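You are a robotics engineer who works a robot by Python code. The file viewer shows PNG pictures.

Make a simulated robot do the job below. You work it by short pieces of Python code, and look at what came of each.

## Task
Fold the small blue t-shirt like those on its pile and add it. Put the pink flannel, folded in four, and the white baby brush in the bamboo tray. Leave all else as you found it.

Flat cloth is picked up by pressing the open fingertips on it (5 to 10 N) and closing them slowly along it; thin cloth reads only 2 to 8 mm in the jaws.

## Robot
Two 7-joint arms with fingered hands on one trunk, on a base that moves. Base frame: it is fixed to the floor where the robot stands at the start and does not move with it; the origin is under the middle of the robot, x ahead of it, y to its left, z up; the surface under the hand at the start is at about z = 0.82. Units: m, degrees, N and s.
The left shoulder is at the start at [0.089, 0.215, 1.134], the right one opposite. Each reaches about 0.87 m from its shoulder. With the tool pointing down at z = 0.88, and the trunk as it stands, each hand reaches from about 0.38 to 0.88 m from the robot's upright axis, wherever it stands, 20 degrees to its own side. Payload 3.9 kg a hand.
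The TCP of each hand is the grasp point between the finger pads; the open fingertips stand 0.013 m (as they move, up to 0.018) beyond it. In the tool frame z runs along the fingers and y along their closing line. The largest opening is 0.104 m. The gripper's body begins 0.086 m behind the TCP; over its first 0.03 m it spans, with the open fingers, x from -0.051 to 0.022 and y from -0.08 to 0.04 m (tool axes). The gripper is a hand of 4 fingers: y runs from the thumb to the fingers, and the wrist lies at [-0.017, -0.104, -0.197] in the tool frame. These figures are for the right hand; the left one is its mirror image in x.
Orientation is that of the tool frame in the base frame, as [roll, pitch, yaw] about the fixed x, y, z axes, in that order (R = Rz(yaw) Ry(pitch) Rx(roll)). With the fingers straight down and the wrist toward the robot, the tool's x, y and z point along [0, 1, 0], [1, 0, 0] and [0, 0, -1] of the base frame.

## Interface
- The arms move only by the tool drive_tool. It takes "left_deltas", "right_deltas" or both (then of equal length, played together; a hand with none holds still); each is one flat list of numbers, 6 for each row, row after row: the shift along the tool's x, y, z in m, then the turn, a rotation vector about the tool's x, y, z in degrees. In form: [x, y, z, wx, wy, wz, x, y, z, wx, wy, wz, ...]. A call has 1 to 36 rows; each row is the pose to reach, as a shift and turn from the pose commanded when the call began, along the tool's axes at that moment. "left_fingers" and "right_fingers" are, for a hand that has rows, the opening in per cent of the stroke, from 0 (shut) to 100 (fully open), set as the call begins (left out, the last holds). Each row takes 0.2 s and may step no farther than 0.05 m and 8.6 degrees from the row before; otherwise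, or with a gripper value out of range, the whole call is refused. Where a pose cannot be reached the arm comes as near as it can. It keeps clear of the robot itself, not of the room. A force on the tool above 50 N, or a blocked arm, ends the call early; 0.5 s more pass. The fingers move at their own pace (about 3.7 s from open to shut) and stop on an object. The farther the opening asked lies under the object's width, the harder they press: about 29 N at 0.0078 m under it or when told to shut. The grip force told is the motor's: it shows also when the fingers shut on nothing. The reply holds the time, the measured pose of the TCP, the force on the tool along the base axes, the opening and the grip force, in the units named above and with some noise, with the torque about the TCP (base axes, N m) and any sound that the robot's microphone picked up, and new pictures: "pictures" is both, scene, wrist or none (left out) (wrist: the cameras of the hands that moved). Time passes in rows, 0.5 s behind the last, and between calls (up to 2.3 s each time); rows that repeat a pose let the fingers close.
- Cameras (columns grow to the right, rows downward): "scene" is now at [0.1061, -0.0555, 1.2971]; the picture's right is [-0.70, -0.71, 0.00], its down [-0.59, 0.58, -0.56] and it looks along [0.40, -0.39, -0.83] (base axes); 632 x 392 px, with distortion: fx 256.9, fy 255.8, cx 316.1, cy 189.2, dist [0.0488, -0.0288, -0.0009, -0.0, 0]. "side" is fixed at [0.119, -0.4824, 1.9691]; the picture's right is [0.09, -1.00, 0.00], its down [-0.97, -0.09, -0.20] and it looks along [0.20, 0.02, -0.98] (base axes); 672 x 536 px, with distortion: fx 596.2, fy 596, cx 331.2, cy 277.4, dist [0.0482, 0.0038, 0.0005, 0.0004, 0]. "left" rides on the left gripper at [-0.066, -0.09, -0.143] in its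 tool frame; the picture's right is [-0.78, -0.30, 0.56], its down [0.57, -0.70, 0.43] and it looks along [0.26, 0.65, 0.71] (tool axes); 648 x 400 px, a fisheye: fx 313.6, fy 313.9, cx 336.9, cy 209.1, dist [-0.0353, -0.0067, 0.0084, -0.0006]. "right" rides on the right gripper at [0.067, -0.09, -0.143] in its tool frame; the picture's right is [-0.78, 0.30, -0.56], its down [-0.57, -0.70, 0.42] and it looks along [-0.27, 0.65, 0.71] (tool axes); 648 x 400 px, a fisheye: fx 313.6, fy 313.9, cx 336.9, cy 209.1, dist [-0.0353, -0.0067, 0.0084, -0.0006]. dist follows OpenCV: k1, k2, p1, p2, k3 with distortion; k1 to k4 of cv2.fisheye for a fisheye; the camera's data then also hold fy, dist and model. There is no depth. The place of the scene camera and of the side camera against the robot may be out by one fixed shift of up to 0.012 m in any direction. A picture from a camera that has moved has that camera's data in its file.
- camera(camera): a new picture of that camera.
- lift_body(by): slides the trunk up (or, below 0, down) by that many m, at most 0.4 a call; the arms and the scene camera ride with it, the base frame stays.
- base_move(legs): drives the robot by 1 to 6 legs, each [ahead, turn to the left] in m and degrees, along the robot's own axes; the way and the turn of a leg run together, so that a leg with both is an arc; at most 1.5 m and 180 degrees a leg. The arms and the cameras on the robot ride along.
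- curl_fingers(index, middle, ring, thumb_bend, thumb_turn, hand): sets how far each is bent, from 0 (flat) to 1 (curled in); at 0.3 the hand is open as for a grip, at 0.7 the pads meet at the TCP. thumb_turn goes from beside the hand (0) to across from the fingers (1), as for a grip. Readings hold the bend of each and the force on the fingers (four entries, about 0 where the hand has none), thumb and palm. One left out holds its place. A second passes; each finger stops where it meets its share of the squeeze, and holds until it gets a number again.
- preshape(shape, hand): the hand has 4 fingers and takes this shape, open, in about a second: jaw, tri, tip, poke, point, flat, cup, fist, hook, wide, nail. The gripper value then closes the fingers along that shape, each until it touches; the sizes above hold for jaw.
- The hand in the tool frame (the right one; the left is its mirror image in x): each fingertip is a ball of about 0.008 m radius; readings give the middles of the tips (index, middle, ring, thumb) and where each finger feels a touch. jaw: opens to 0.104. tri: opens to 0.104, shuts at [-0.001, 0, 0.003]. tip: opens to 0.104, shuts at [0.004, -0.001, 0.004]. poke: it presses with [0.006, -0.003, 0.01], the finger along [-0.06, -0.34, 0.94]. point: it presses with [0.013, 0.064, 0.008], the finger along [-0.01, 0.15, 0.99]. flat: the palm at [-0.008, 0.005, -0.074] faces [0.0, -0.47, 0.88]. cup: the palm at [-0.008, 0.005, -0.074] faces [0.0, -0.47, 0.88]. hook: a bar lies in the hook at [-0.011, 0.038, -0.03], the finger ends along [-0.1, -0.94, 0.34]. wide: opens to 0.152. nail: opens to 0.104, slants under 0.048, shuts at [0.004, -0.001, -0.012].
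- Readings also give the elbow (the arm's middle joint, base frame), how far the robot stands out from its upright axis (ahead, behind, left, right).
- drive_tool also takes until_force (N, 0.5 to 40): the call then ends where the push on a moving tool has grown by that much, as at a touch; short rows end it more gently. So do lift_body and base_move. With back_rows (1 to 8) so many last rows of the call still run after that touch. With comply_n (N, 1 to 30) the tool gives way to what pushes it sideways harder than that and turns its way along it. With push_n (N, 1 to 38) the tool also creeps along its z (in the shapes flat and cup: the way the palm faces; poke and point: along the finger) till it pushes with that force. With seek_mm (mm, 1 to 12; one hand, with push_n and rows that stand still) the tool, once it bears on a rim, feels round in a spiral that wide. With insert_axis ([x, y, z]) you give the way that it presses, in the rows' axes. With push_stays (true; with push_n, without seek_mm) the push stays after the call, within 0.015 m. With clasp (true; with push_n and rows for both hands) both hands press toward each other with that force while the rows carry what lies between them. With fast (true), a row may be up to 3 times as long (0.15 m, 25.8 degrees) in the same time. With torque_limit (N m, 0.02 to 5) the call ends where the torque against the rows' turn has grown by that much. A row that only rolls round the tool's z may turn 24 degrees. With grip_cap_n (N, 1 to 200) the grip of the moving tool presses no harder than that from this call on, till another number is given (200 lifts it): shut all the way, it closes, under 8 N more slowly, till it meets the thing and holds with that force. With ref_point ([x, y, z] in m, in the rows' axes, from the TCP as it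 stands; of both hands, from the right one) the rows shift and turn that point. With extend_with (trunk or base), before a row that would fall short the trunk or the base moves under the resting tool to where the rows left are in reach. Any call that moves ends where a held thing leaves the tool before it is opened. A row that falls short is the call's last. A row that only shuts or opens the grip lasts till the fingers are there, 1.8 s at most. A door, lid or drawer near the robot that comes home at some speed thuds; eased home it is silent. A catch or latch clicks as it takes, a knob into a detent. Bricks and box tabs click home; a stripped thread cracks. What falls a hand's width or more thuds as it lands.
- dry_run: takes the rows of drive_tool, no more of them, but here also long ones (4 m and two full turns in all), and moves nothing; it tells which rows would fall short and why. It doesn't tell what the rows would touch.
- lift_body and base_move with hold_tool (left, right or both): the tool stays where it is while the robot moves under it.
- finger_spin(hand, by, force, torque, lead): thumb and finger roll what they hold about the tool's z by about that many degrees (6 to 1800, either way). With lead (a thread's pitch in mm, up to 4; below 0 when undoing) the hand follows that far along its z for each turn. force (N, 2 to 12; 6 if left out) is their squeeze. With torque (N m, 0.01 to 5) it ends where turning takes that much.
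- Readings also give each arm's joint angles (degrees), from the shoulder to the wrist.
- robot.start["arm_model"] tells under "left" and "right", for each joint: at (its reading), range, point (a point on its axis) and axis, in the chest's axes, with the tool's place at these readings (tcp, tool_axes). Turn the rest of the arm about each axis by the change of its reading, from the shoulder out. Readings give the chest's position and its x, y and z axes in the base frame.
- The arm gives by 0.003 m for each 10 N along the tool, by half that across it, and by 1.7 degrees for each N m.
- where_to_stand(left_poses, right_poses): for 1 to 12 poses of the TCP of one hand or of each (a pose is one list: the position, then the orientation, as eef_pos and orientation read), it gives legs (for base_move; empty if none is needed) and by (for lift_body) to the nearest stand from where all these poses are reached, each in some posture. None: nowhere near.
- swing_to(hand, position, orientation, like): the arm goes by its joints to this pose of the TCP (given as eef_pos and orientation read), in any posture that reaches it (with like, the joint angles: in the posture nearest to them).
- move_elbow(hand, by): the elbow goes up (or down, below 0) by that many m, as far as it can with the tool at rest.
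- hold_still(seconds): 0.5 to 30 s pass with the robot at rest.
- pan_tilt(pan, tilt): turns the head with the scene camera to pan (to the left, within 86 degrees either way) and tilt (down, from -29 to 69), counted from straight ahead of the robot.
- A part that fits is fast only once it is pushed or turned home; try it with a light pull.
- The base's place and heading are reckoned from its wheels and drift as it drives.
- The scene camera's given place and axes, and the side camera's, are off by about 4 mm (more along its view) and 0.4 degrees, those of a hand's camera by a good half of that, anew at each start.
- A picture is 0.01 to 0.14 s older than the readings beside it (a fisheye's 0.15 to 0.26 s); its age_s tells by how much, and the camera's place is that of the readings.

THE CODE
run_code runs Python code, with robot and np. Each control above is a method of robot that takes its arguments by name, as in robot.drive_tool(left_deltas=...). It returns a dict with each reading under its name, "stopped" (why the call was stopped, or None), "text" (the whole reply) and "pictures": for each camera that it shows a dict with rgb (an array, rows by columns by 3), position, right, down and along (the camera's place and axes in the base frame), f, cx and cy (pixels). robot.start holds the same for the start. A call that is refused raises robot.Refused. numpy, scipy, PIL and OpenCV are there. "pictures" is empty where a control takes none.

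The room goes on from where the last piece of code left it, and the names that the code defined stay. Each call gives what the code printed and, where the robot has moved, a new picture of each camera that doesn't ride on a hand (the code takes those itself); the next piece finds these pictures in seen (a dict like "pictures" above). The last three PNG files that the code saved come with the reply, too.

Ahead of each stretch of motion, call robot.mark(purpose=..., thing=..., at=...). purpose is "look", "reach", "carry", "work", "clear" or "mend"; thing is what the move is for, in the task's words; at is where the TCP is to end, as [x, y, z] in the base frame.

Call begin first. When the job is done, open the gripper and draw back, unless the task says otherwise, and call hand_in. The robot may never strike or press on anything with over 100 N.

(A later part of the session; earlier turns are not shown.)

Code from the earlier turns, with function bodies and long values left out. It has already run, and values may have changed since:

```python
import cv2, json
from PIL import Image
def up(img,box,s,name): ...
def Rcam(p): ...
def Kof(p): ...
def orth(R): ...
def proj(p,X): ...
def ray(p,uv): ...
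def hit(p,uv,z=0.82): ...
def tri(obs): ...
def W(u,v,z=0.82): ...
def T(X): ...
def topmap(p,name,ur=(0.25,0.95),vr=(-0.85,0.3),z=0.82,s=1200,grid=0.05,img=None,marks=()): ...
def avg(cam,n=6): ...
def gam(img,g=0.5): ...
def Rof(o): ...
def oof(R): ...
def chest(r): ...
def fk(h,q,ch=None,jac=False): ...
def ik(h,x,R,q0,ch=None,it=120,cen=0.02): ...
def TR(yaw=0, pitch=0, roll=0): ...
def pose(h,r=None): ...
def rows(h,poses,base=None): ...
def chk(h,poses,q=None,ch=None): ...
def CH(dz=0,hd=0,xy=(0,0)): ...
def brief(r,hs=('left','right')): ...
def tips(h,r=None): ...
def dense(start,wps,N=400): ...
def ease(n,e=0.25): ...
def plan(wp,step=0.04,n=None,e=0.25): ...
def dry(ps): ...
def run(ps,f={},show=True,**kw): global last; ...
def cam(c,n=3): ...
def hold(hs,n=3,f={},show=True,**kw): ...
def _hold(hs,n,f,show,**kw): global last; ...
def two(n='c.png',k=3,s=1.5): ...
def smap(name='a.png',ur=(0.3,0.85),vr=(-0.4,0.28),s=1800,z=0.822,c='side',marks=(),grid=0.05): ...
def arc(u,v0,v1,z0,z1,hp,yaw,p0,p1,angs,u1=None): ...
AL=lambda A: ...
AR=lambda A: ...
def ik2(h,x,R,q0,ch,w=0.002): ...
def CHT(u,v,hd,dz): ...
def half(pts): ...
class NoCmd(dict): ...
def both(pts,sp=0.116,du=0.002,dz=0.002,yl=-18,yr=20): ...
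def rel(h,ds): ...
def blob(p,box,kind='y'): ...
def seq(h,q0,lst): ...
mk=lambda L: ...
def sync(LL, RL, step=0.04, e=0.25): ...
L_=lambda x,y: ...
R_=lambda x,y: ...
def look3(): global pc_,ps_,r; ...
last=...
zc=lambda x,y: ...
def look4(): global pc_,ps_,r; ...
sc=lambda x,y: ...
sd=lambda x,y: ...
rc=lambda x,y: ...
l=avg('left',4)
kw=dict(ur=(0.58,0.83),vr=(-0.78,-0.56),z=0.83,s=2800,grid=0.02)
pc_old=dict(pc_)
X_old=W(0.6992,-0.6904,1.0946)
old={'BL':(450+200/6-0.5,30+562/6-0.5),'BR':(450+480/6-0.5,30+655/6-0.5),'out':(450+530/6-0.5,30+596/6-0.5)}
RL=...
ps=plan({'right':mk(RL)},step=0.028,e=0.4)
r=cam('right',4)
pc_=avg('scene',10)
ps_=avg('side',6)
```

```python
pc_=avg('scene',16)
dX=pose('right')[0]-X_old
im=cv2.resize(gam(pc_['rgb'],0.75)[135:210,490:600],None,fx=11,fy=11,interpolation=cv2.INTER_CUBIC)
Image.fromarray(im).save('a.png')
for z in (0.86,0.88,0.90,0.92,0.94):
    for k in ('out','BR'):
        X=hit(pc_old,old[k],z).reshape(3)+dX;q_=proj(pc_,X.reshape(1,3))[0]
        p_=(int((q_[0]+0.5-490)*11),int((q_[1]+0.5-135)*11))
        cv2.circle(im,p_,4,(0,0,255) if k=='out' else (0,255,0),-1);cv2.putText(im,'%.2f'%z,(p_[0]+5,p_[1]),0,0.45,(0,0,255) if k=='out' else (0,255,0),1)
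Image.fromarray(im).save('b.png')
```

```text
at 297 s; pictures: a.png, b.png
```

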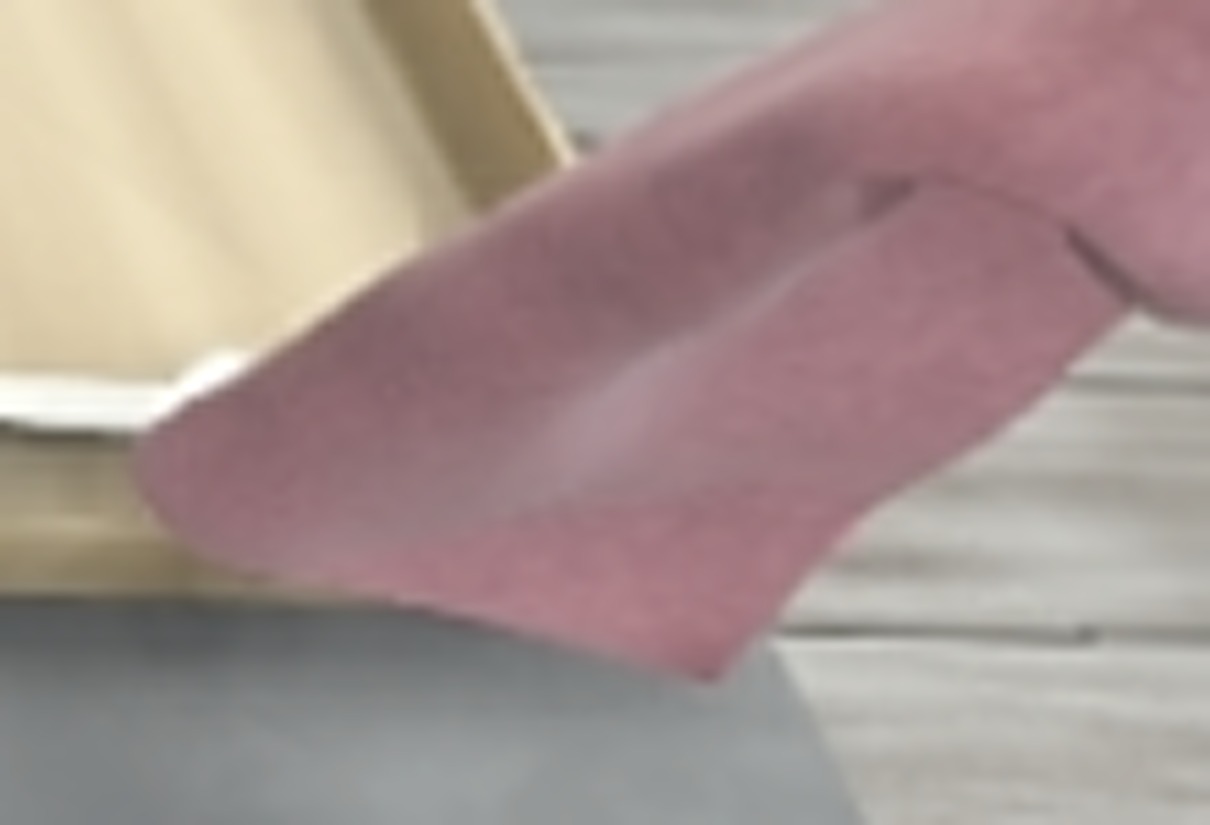

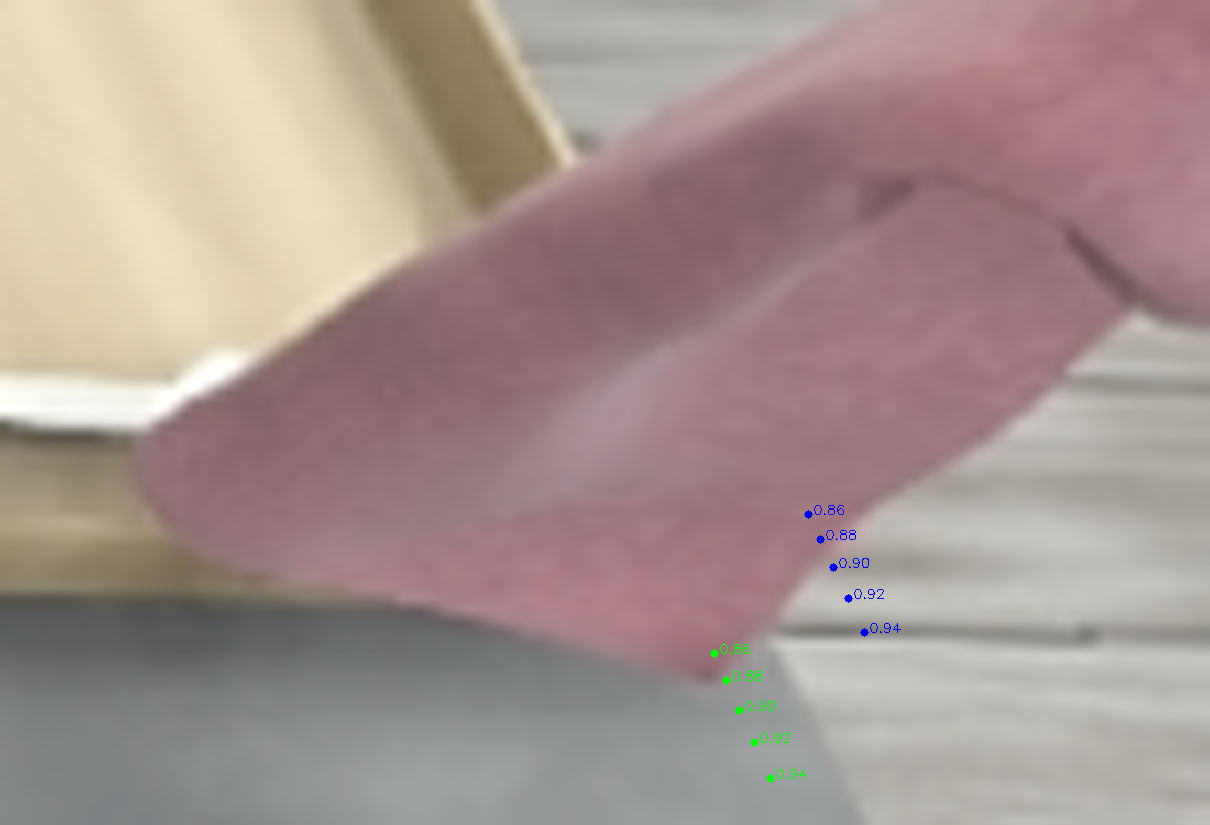

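```python
RL=[((0.497,-0.691,1.07),(-23,0,0)),((0.492,-0.692,1.049),(-19,0,0)),((0.56,-0.693,1.044),(-16,0,0)),((0.63,-0.694,1.036),(-14,0,0)),((0.70,-0.696,1.012),(-13,2,0)),((0.765,-0.698,0.975),(-14,8,0)),((0.818,-0.70,0.93),(-16,16,0))]
seq('right',np.array(last['right_joint angles']),RL)
ps=plan({'right':mk(RL)},step=0.019,e=0.2);print(len(ps['right']))
robot.mark(purpose="mend",thing="pink flannel: lay its lower half flat in the tray",at=list(map(float,W(0.818,-0.70,0.93))))
if dry(ps): run(ps)
r=cam('right',4);Image.fromarray(gam(r['rgb'],0.8)).resize((1296,800),Image.BICUBIC).save('c.png')
pc_=avg('scene',10);up(gam(pc_['rgb'],0.75),(445,75,565,195),9,'b.png')
ps_=avg('side',8)
kw=dict(ur=(0.56,0.83),vr=(-0.78,-0.56),z=0.83,s=2800,grid=0.02)
Image.fromarray(np.hstack([topmap(p,None,img=gam(p['rgb'],0.75),**kw) for p in (pc_,ps_)])).save('a.png')
```

```text
right (0.497, -0.691, 1.07) (-23, 0, 0) [ -8.  75.  20. 125.  60. -81.  41.] err 0.0000 0.0 elb [ 0.07 -0.69  1.14]
right (0.492, -0.692, 1.049) (-19, 0, 0) [-11.  72.  21. 125.  59. -78.  35.] err 0.0000 0.0 elb [ 0.06 -0.69  1.12]
right (0.56, -0.693, 1.044) (-16, 0, 0) [  9.  72.   3. 113.  58. -76.  32.] err 0.0000 0.0 elb [ 0.12 -0.69  1.12]
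right (0.63, -0.694, 1.036) (-14, 0, 0) [ 27.  65. -11.  99.  55. -76.  27.] err 0.0000 0.0 elb [ 0.19 -0.68  1.11]
right (0.7, -0.696, 1.012) (-13, 2, 0) [ 39.  57. -20.  82.  50. -70.  22.] err 0.0000 0.0 elb [ 0.25 -0.65  1.11]
right (0.765, -0.698, 0.975) (-14, 8, 0) [ 46.  48. -26.  66.  43. -56.  20.] err 0.0000 0.0 elb [ 0.29 -0.62  1.1 ]
right (0.818, -0.7, 0.93) (-16, 16, 0) [ 51.  39. -30.  47.  36. -38.  22.] err 0.0000 0.0 elb [ 0.33 -0.57  1.09]
27
dry: every row is in reach
t 302.8 stopped: None chest z 1.203
  right T [ 0.8175 -0.6996  0.9282] ori [164.3, 0.1, 57.4] F [-0.3, 0.1, 0.4] w 0.0 gf 29.0 ff [0.0, 0.0, 0.0, 0.0, 0.1, 0.0] q [ 52.  41. -34.  48.  38. -38.  24.] elb [ 0.33 -0.58  1.1 ]
   | right joints allow a turn about the tool's z of: [50.0, -10.0]
at 303 s; pictures: scene, side, c.png, b.png, a.png
```

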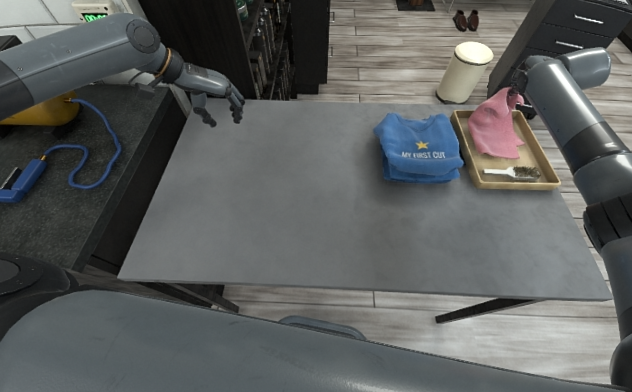

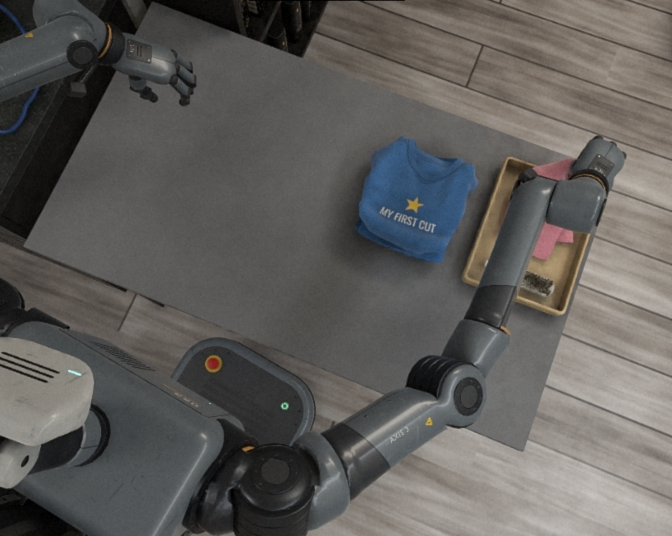

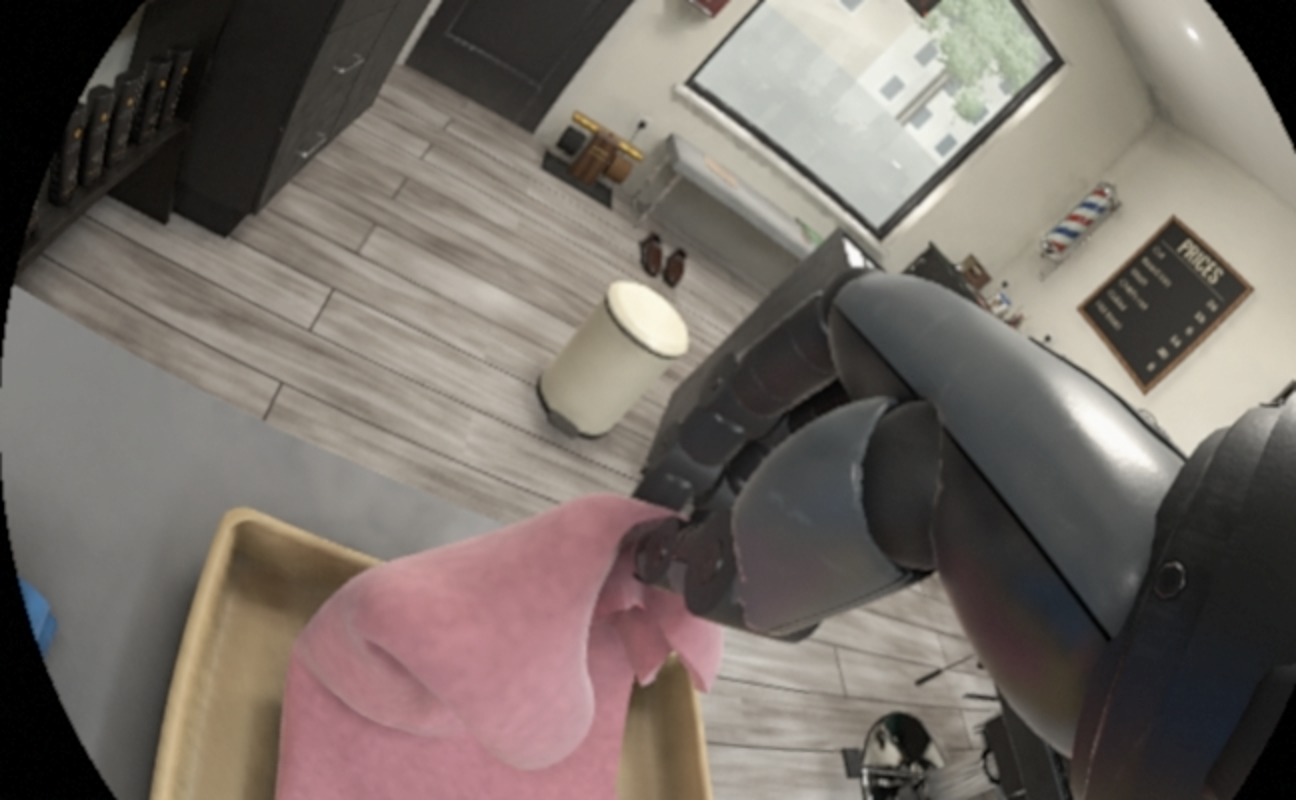

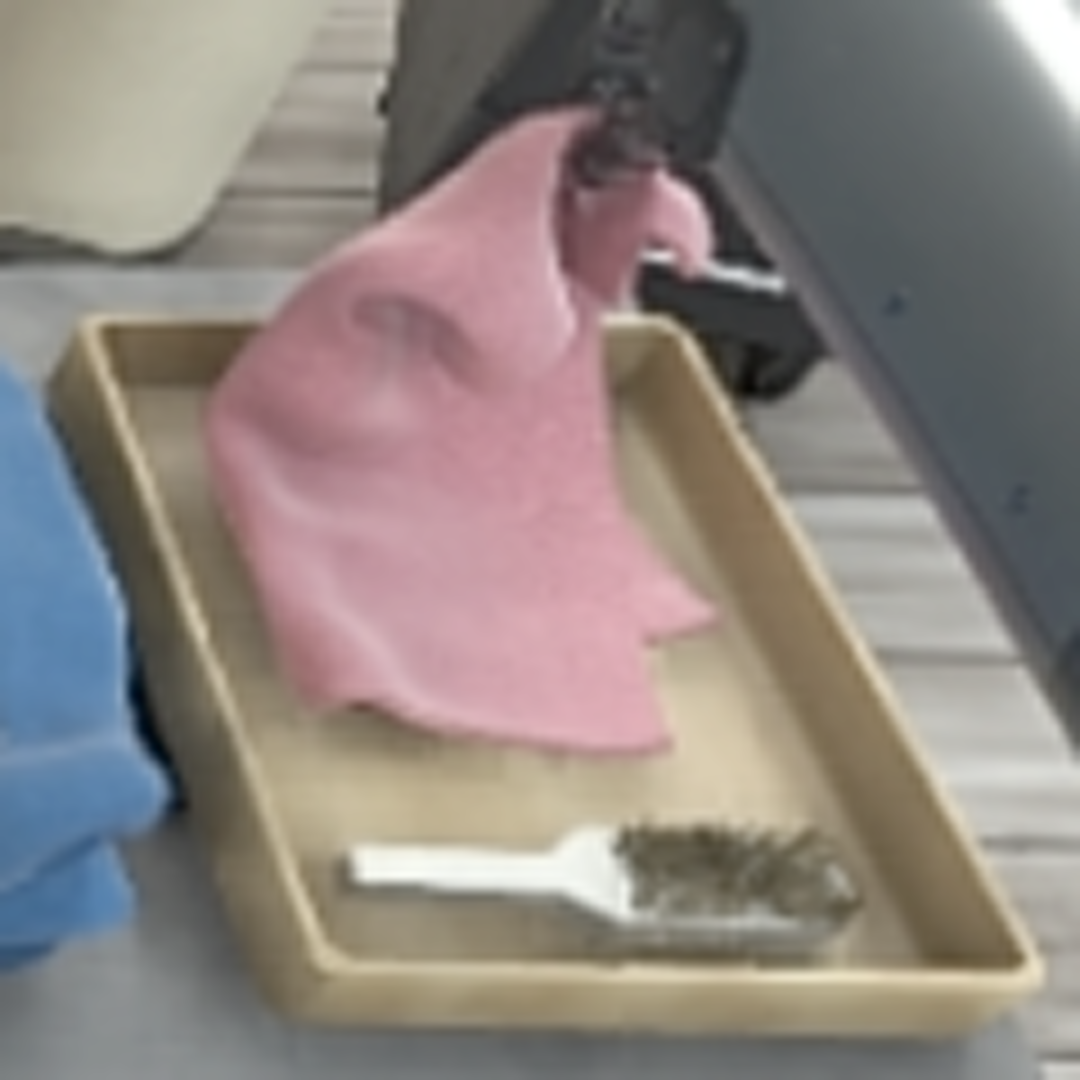

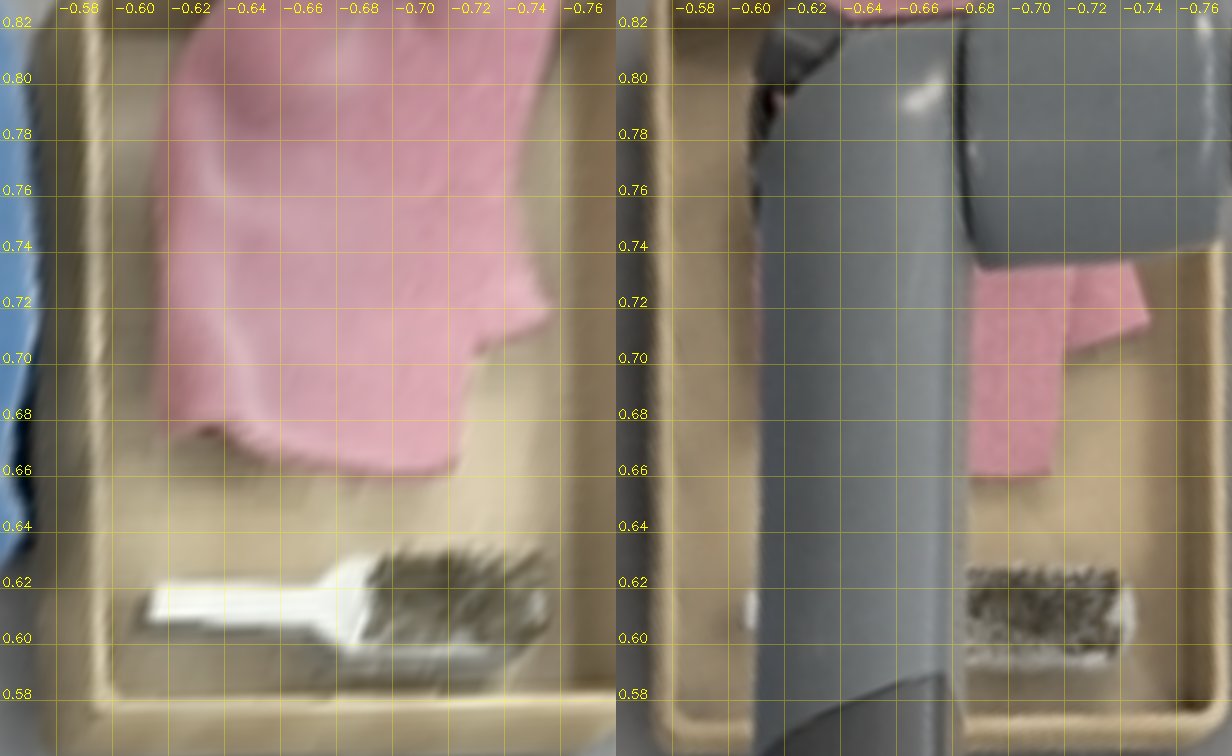

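```python
RL=[((0.824,-0.707,0.97),(-16,16,0)),((0.82,-0.713,1.005),(-16,15,0))]
ps=plan({'right':mk(RL)},step=0.014);print(len(ps['right']))
robot.mark(purpose="mend",thing="pink flannel: draw both layers taut",at=list(map(float,W(0.82,-0.713,1.005))))
if dry(ps): run(ps)
def look5():
    global r,pc_,ps_
    r=cam('right',4);Image.fromarray(gam(r['rgb'],0.8)).resize((1296,800),Image.BICUBIC).save('c.png')
    pc_=avg('scene',10);up(gam(pc_['rgb'],0.75),(445,60,580,195),8,'b.png')
    ps_=avg('side',8)
    kw=dict(ur=(0.58,0.85),vr=(-0.79,-0.57),z=0.828,s=2800,grid=0.02)
    Image.fromarray(np.hstack([topmap(p,None,img=gam(p['rgb'],0.75),**kw) for p in (pc_,ps_)])).save('a.png')
look5()
```

```text
7
dry: every row is in reach
t 304.7 stopped: None chest z 1.2034
  right T [ 0.8201 -0.7136  1.0052] ori [164.8, -0.2, 57.3] F [-0.5, -0.1, 0.7] w 0.0 gf 29.5 ff [0.1, 0.0, 0.0, 0.0, 0.0, 0.0] q [ 57.  45. -34.  50.  44. -45.  20.] elb [ 0.33 -0.59  1.13]
   | right joints allow a turn about the tool's z of: [60.0, -20.0]
at 305 s; pictures: scene, side, c.png, b.png, a.png
```

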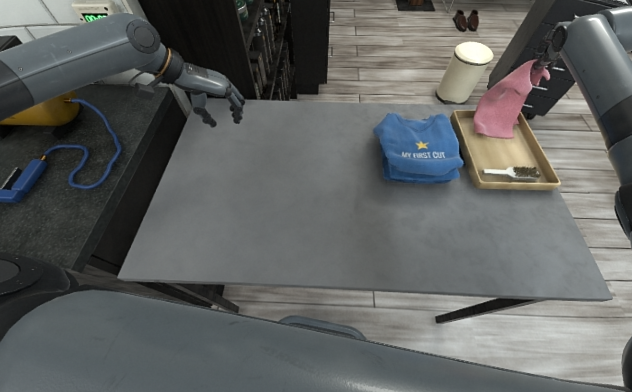

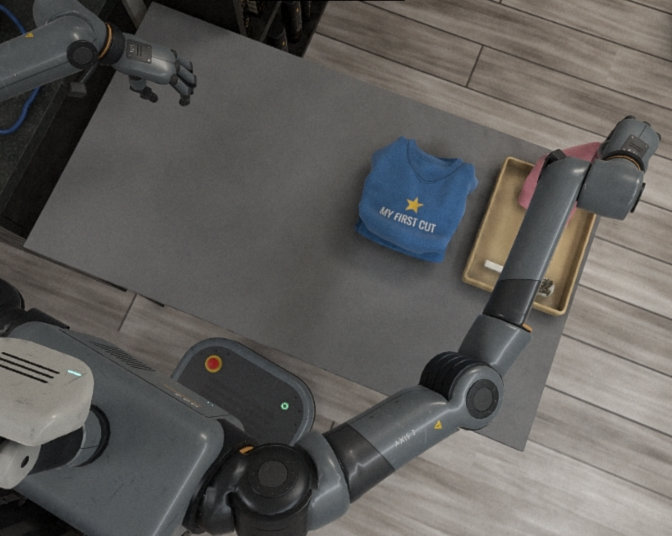

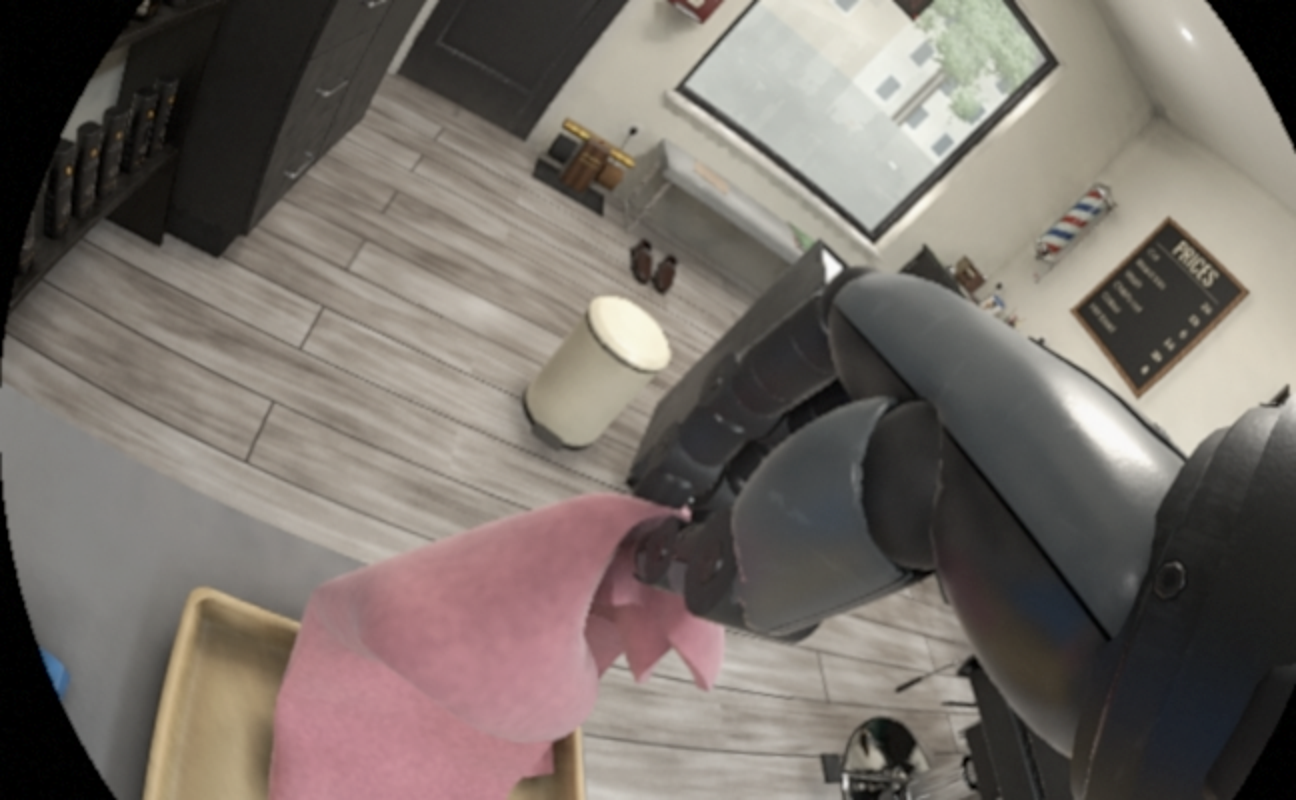

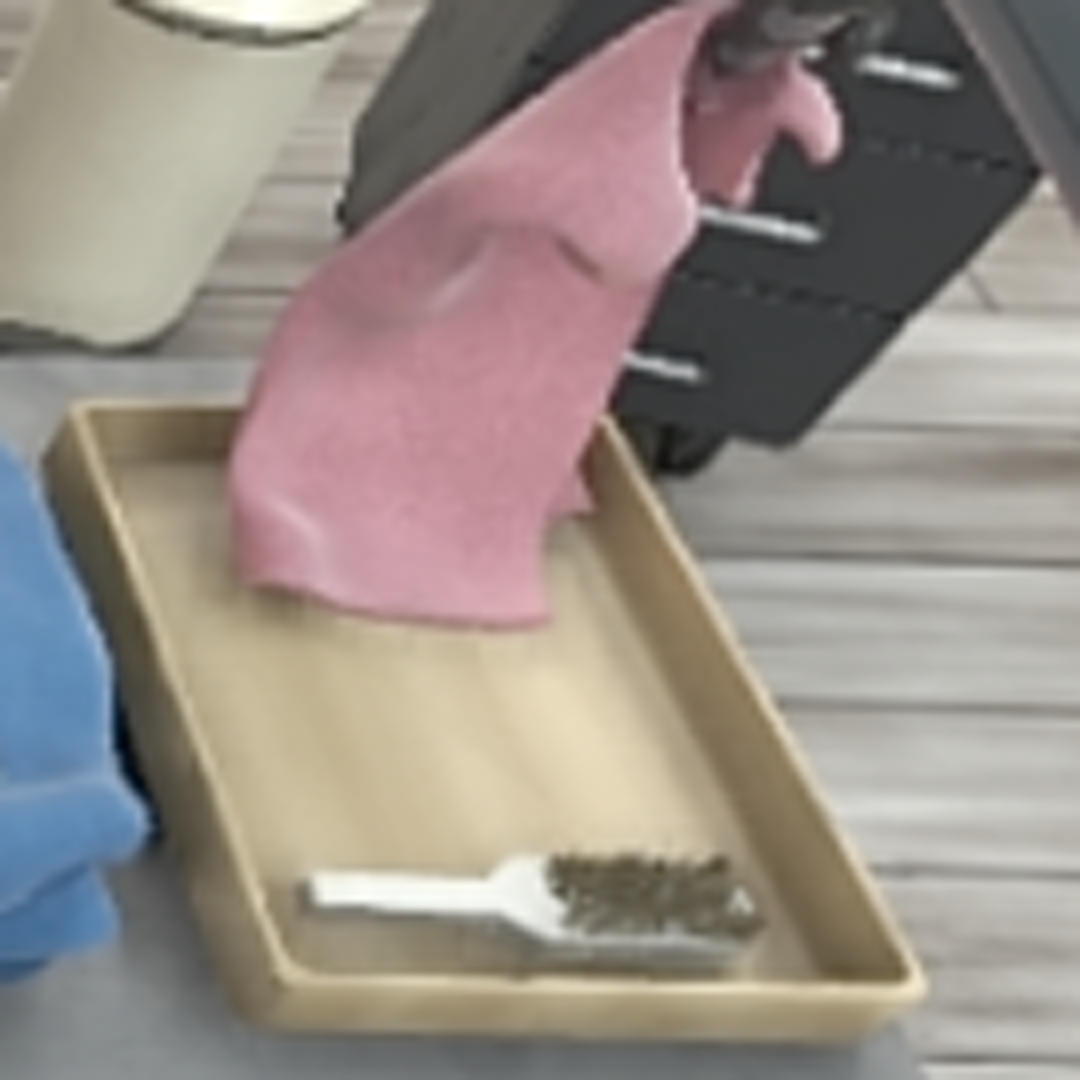

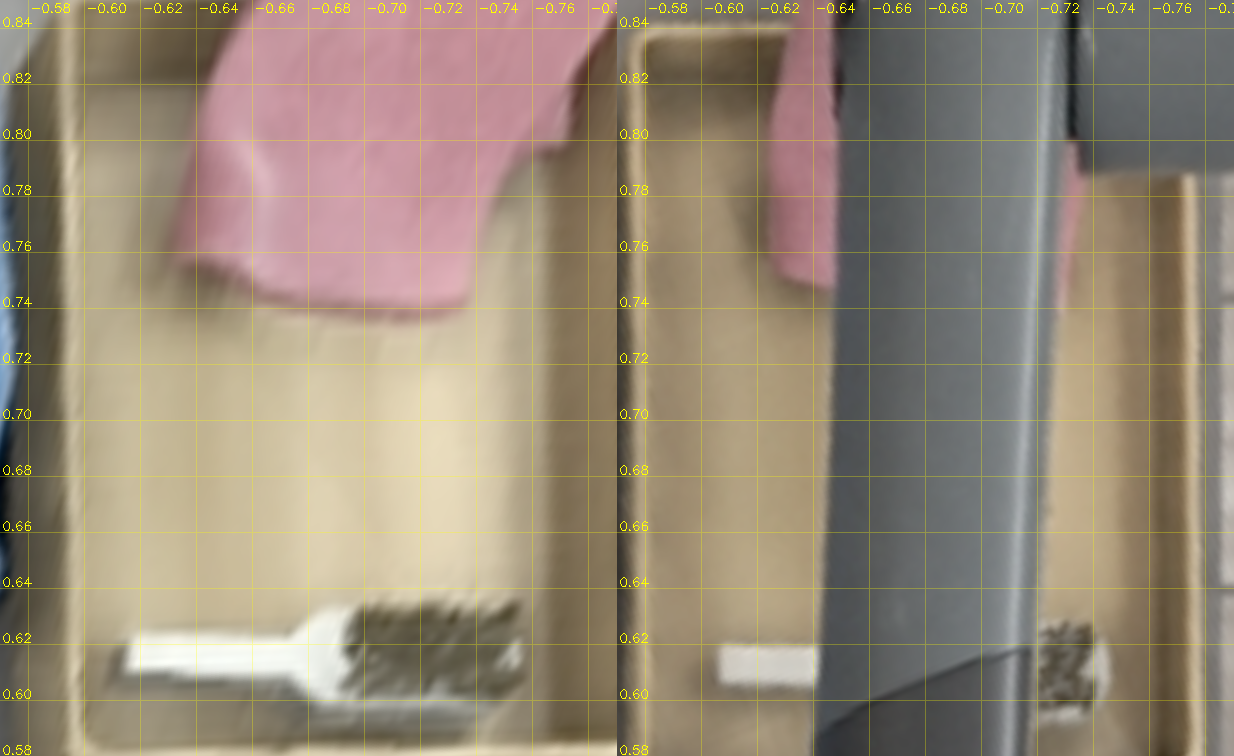

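```python
ch=chest(last)
RL=[((0.80,-0.70,1.075),(-12,15,0)),((0.74,-0.60,1.145),(2,16,0)),((0.68,-0.42,1.155),(25,14,0)),((0.64,-0.20,1.13),(52,10,0)),((0.62,-0.02,1.08),(70,7,0)),((0.62,0.055,1.056),(74,6,0))]
LL=[((0.65,0.06,0.956),(-66,0,0)),((0.65,0.09,0.958),(-66,0,0)),((0.652,0.135,0.96),(-67,0,0)),((0.655,0.175,0.96),(-68,0,0)),((0.655,0.19,0.96),(-68,0,0)),((0.655,0.192,0.96),(-68,0,0))]
seq('right',np.array(last['right_joint angles']),RL);q=seq('left',np.array(last['left_joint angles']),LL[-1:])
print([T(p).round(2) for p in fk('left',q,ch)[2]])
ps=sync(LL,RL,0.04,0.3);print(len(ps['right']));dry(ps)
pc_=avg('scene',4);Image.fromarray(gam(pc_['rgb'],0.8)).resize((1264,784),Image.BICUBIC).save('b.png')
for nm,uv,z in [('compressor right end',(78,118),0.92),('compressor right end',(78,118),0.96),('hose',(112,150),0.885),('counter far corner',(172,93),0.88)]: print(nm,T(hit(pc_,uv,z)).round(2))
```

```text
right (0.8, -0.7, 1.075) (-12, 15, 0) [ 57.  52. -30.  63.  49. -55.  18.] err 0.0000 0.0 elb [ 0.31 -0.62  1.15]
right (0.74, -0.6, 1.145) (2, 16, 0) [ 49.  61. -23.  91.  58. -65.  19.] err 0.0000 0.0 elb [ 0.27 -0.65  1.15]
right (0.68, -0.42, 1.155) (25, 14, 0) [ 50.  57. -24. 110.  66. -71.  18.] err 0.0000 0.0 elb [ 0.28 -0.64  1.14]
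right (0.64, -0.2, 1.13) (52, 10, 0) [ 63.  37. -39. 108.  69. -73.  12.] err 0.0000 0.0 elb [ 0.36 -0.55  1.14]
right (0.62, -0.02, 1.08) (70, 7, 0) [ 74.  12. -50.  86.  70. -67.   1.] err 0.0000 0.0 elb [ 0.4  -0.42  1.15]
right (0.62, 0.055, 1.056) (74, 6, 0) [ 81.  -0. -53.  69.  71. -63.  -5.] err 0.0000 0.0 elb [ 0.4  -0.35  1.16]
left (0.655, 0.192, 0.96) (-68, 0, 0) [ 31.  90. -34.  88. 125. -66. -62.] err 0.0000 0.0 elb [0.28 0.3  1.21]
[array([ 0.15, -0.04,  1.2 ]), array([0.17, 0.03, 1.21]), array([0.2 , 0.11, 1.21]), array([0.28, 0.3 , 1.21]), array([0.4 , 0.3 , 1.21]), array([0.63, 0.3 , 1.16]), array([0.64, 0.26, 1.11])]
31
dry: every row is in reach
compressor right end [[0.68 0.44 0.92]]
compressor right end [[0.63 0.39 0.96]]
hose [[0.6  0.34 0.88]]
counter far corner [[0.83 0.27 0.88]]
at 305 s; pictures: scene, side, b.png
```

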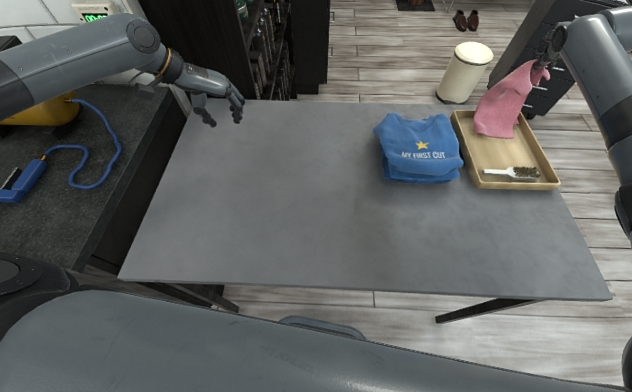

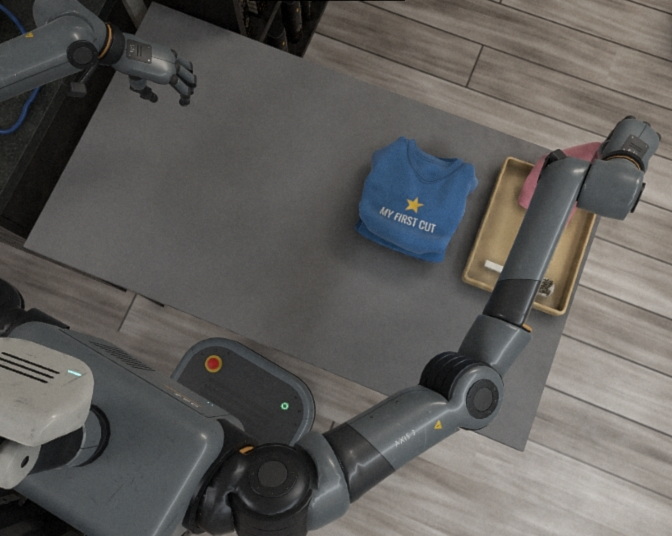

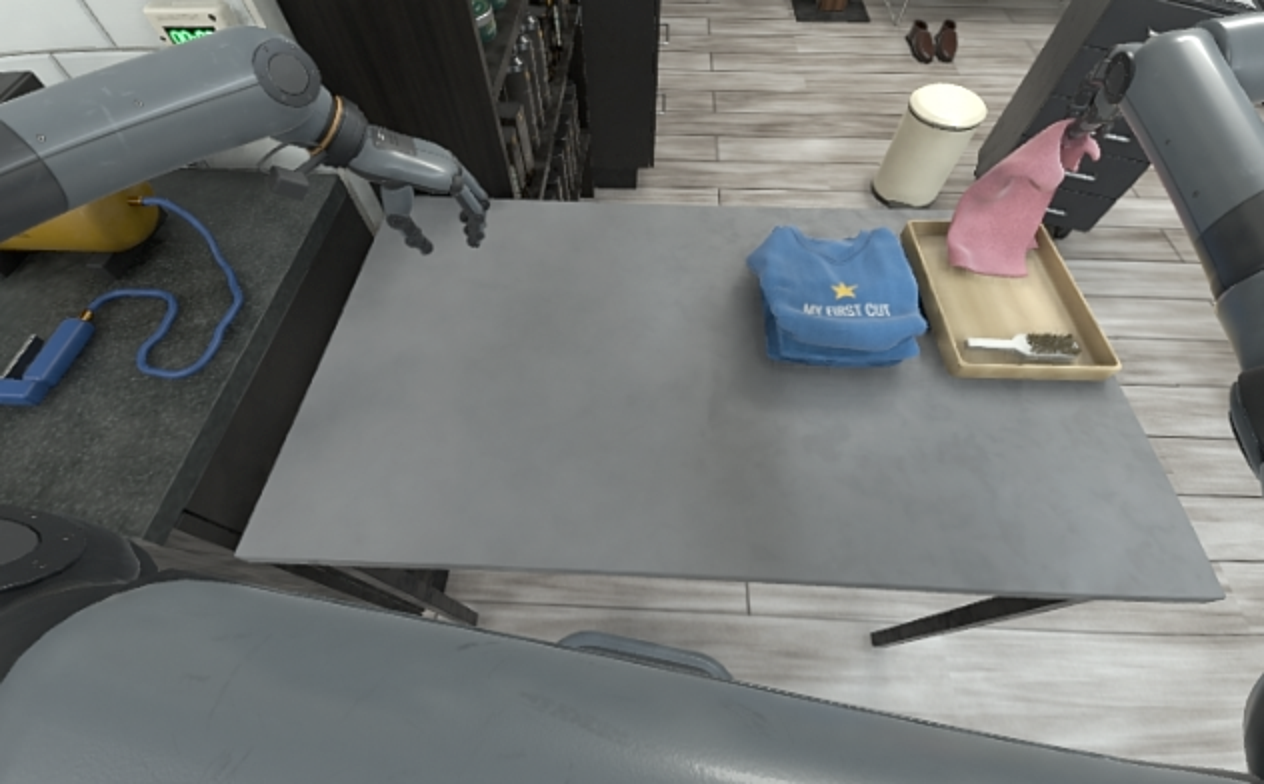

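```python
robot.mark(purpose="mend",thing="pink flannel: take it to the table to straighten its first fold",at=list(map(float,W(0.62,0.055,1.056))))
run(ps)
l,r=two()
pc_=avg('scene',6);up(gam(pc_['rgb'],0.75),(150,40,330,200),6,'b.png')
```

```text
t 311.6 stopped: None chest z 1.204
  left T [0.6554 0.1922 0.9602] ori [179.9, -0.1, 5.2] F [0.0, -0.3, 0.1] w 0.0384 gf 0.1 ff [0.0, 0.1, 0.0, 0.0, 0.0, 0.0] q [ 30.  90. -33.  87. 124. -66. -62.] elb [0.28 0.3  1.21]
  right T [0.621  0.0563 1.0544] ori [174.2, 0.0, 147.2] F [-0.3, 0.2, -0.8] w 0.0 gf 29.4 ff [0.0, 0.1, 0.0, 0.1, 0.0, 0.0] q [ 81.  -1. -53.  68.  71. -63.  -5.] elb [ 0.4  -0.35  1.16]
   | left joints allow a turn about the tool's z of: [130.0, -40.0]
   | right joints allow a turn about the tool's z of: [80.0, -30.0]
at 314 s; pictures: scene, side, c.png, b.png
```

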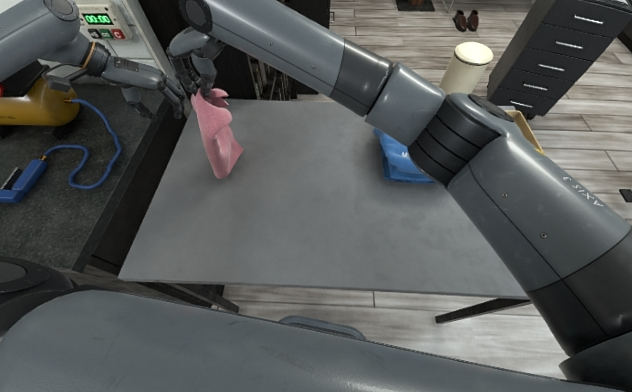

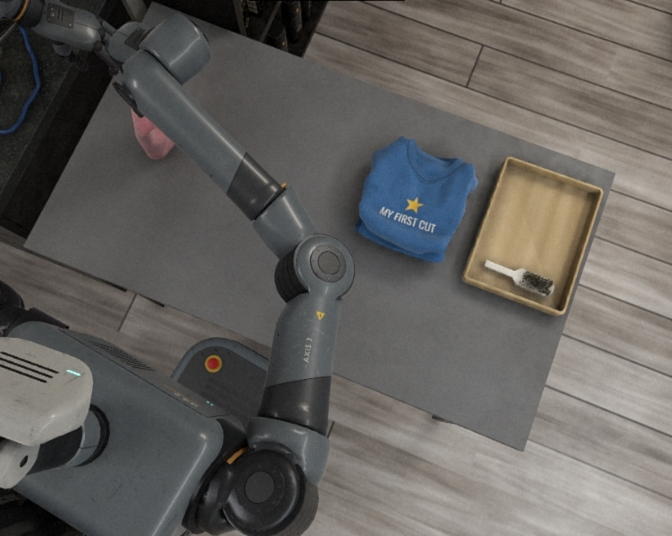

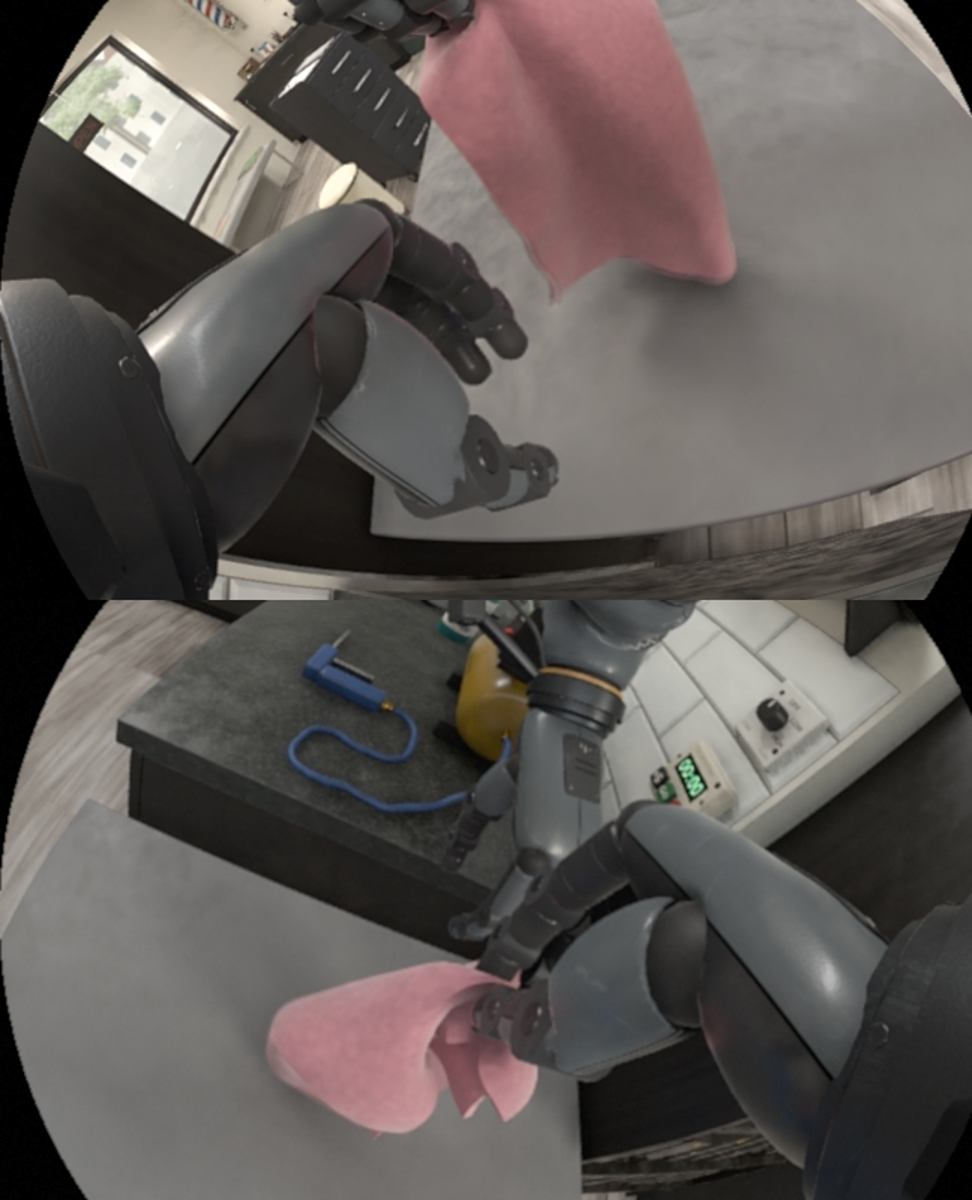

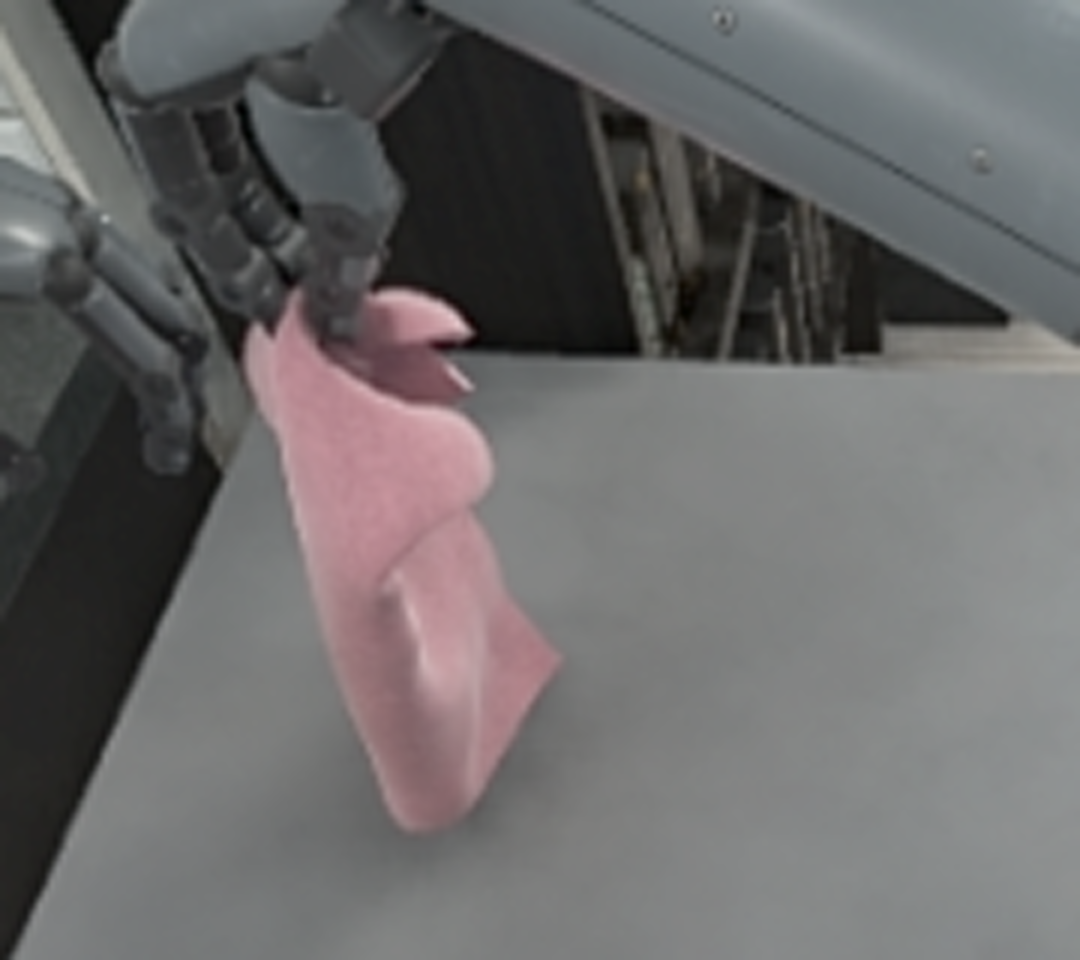

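```python
print(pose('right'),pose('left'))
two()
```

```text
(array([ 0.611 , -0.1245,  1.0544]), array([[-0.8406,  0.5389,  0.0547],
       [ 0.5417,  0.8363,  0.0849],
       [ 0.    ,  0.1011, -0.9949]])) (array([ 0.683 , -0.0042,  0.9602]), array([[ 0.9959,  0.0906,  0.0019],
       [ 0.0906, -0.9959, -0.0016],
       [ 0.0017,  0.0017, -1.    ]]))
at 314 s; pictures: c.png
```

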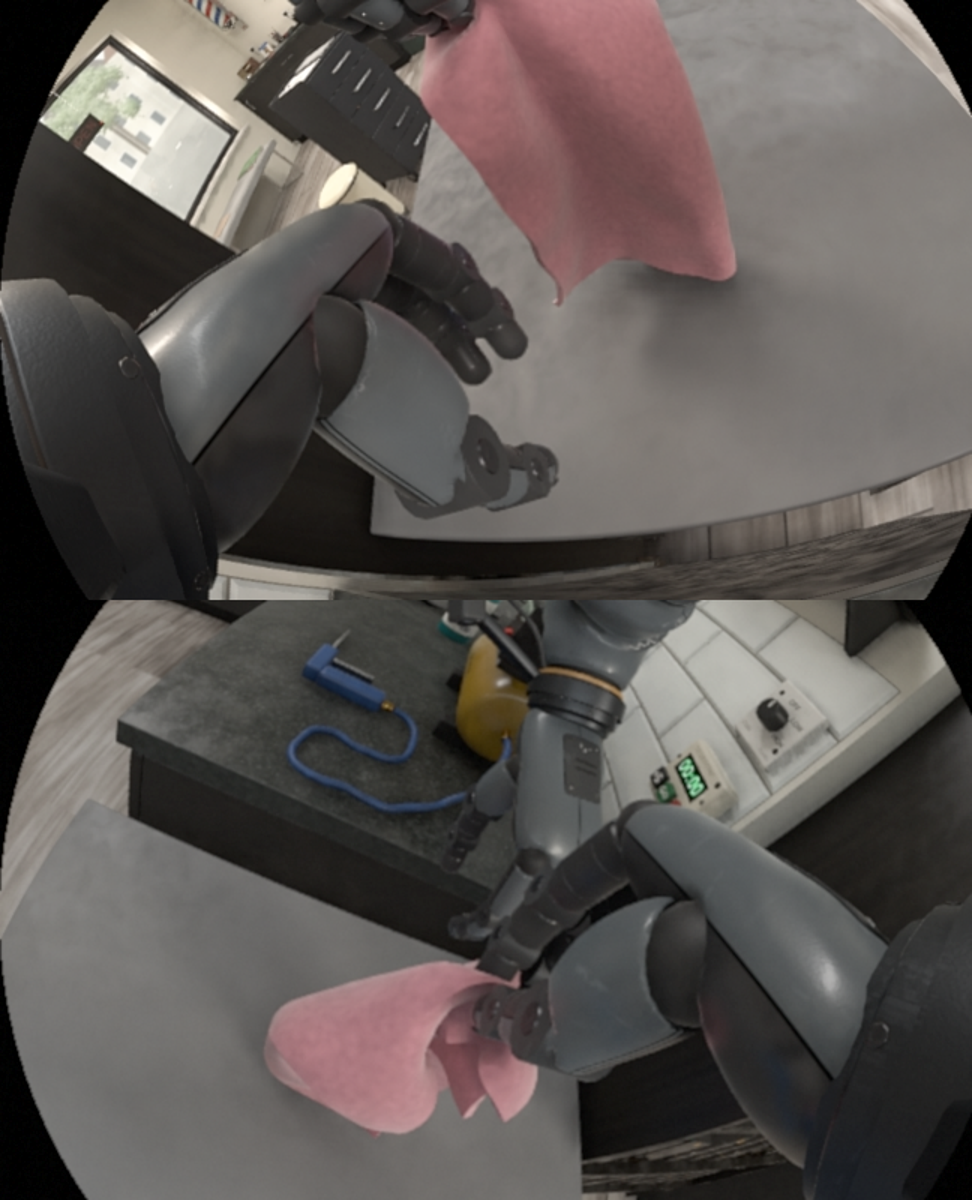

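```python
p=avg('scene',4);Image.fromarray(gam(p['rgb'],0.8)).resize((1264,784),Image.BICUBIC).save('a.png')
p=avg('side',4);Image.fromarray(gam(p['rgb'],0.8)).resize((1344,1072),Image.BICUBIC).save('b.png')
print(tips('right').round(3),tips('left').round(3))
print(last['text'])
```

```text
[[0.616 0.07  1.053]
 [0.634 0.06  1.05 ]
 [0.651 0.051 1.054]
 [0.617 0.054 1.053]] [[0.658 0.164 0.956]
 [0.676 0.171 0.957]
 [0.695 0.18  0.96 ]
 [0.645 0.218 0.957]]
time: 311.6
left_eef_pos: [0.683, -0.0042, 0.9602]
left_orientation: [179.9, -0.1, 5.2]
left_wrist_force: [0.0, -0.3, 0.1]
left_moment: [0.05, 0.0, -0.01]
left_grip_width: 0.0384
left_grasp_force: 0.1
left_shape: jaw
left_bend: [0.56, 0.55, 0.56, 0.55, 1.0]
left_finger forces: [0.0, 0.1, 0.0, 0.0, 0.0, 0.0]
left_fingertips: [[-0.0085, 0.027, 0.0043], [0.0111, 0.0269, 0.0035], [0.0324, 0.0261, 0.0008], [-0.0001, -0.028, 0.0028]]
left_joint angles: [30.0, 89.5, -32.8, 87.4, 124.3, -65.8, -62.5]
left_elbow: [0.3571, 0.2027, 1.2138]
right_eef_pos: [0.611, -0.1245, 1.0544]
right_orientation: [174.2, 0.0, 147.2]
right_wrist_force: [-0.3, 0.2, -0.8]
right_moment: [0.01, -0.08, -0.08]
right_grip_width: 0.0
right_grasp_force: 29.4
right_shape: jaw
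right_bend: [0.67, 0.7, 0.71, 0.72, 1.0]
right_finger forces: [0.0, 0.1, 0.0, 0.1, 0.0, 0.0]
right_fingertips: [[0.0082, 0.0115, 0.0028], [-0.0112, 0.0066, 0.005], [-0.0303, 0.0035, 0.001], [0.0027, -0.0036, 0.0015]]
right_joint angles: [80.8, -0.8, -53.0, 68.1, 71.4, -62.6, -4.9]
right_elbow: [0.285, -0.4479, 1.1641]
left joints allow a turn about the tool's z of: [130.0, -40.0]
right joints allow a turn about the tool's z of: [80.0, -30.0]
trunk travel left (down, up): [-0.657, 0.283]
robot x, y, heading: [0.0088, -0.1915, -24.7]
stands out: [0.6, 0.24, 0.6, 0.3]
chest position: [0.0092, -0.1921, 1.204]
chest axes: [[0.9101, -0.4145, -0.0002], [0.4145, 0.9101, 0.0], [0.0002, -0.0001, 1.0]]
head pan, tilt: [10.0, 57.9]
at 314 s; pictures: a.png, b.png
```

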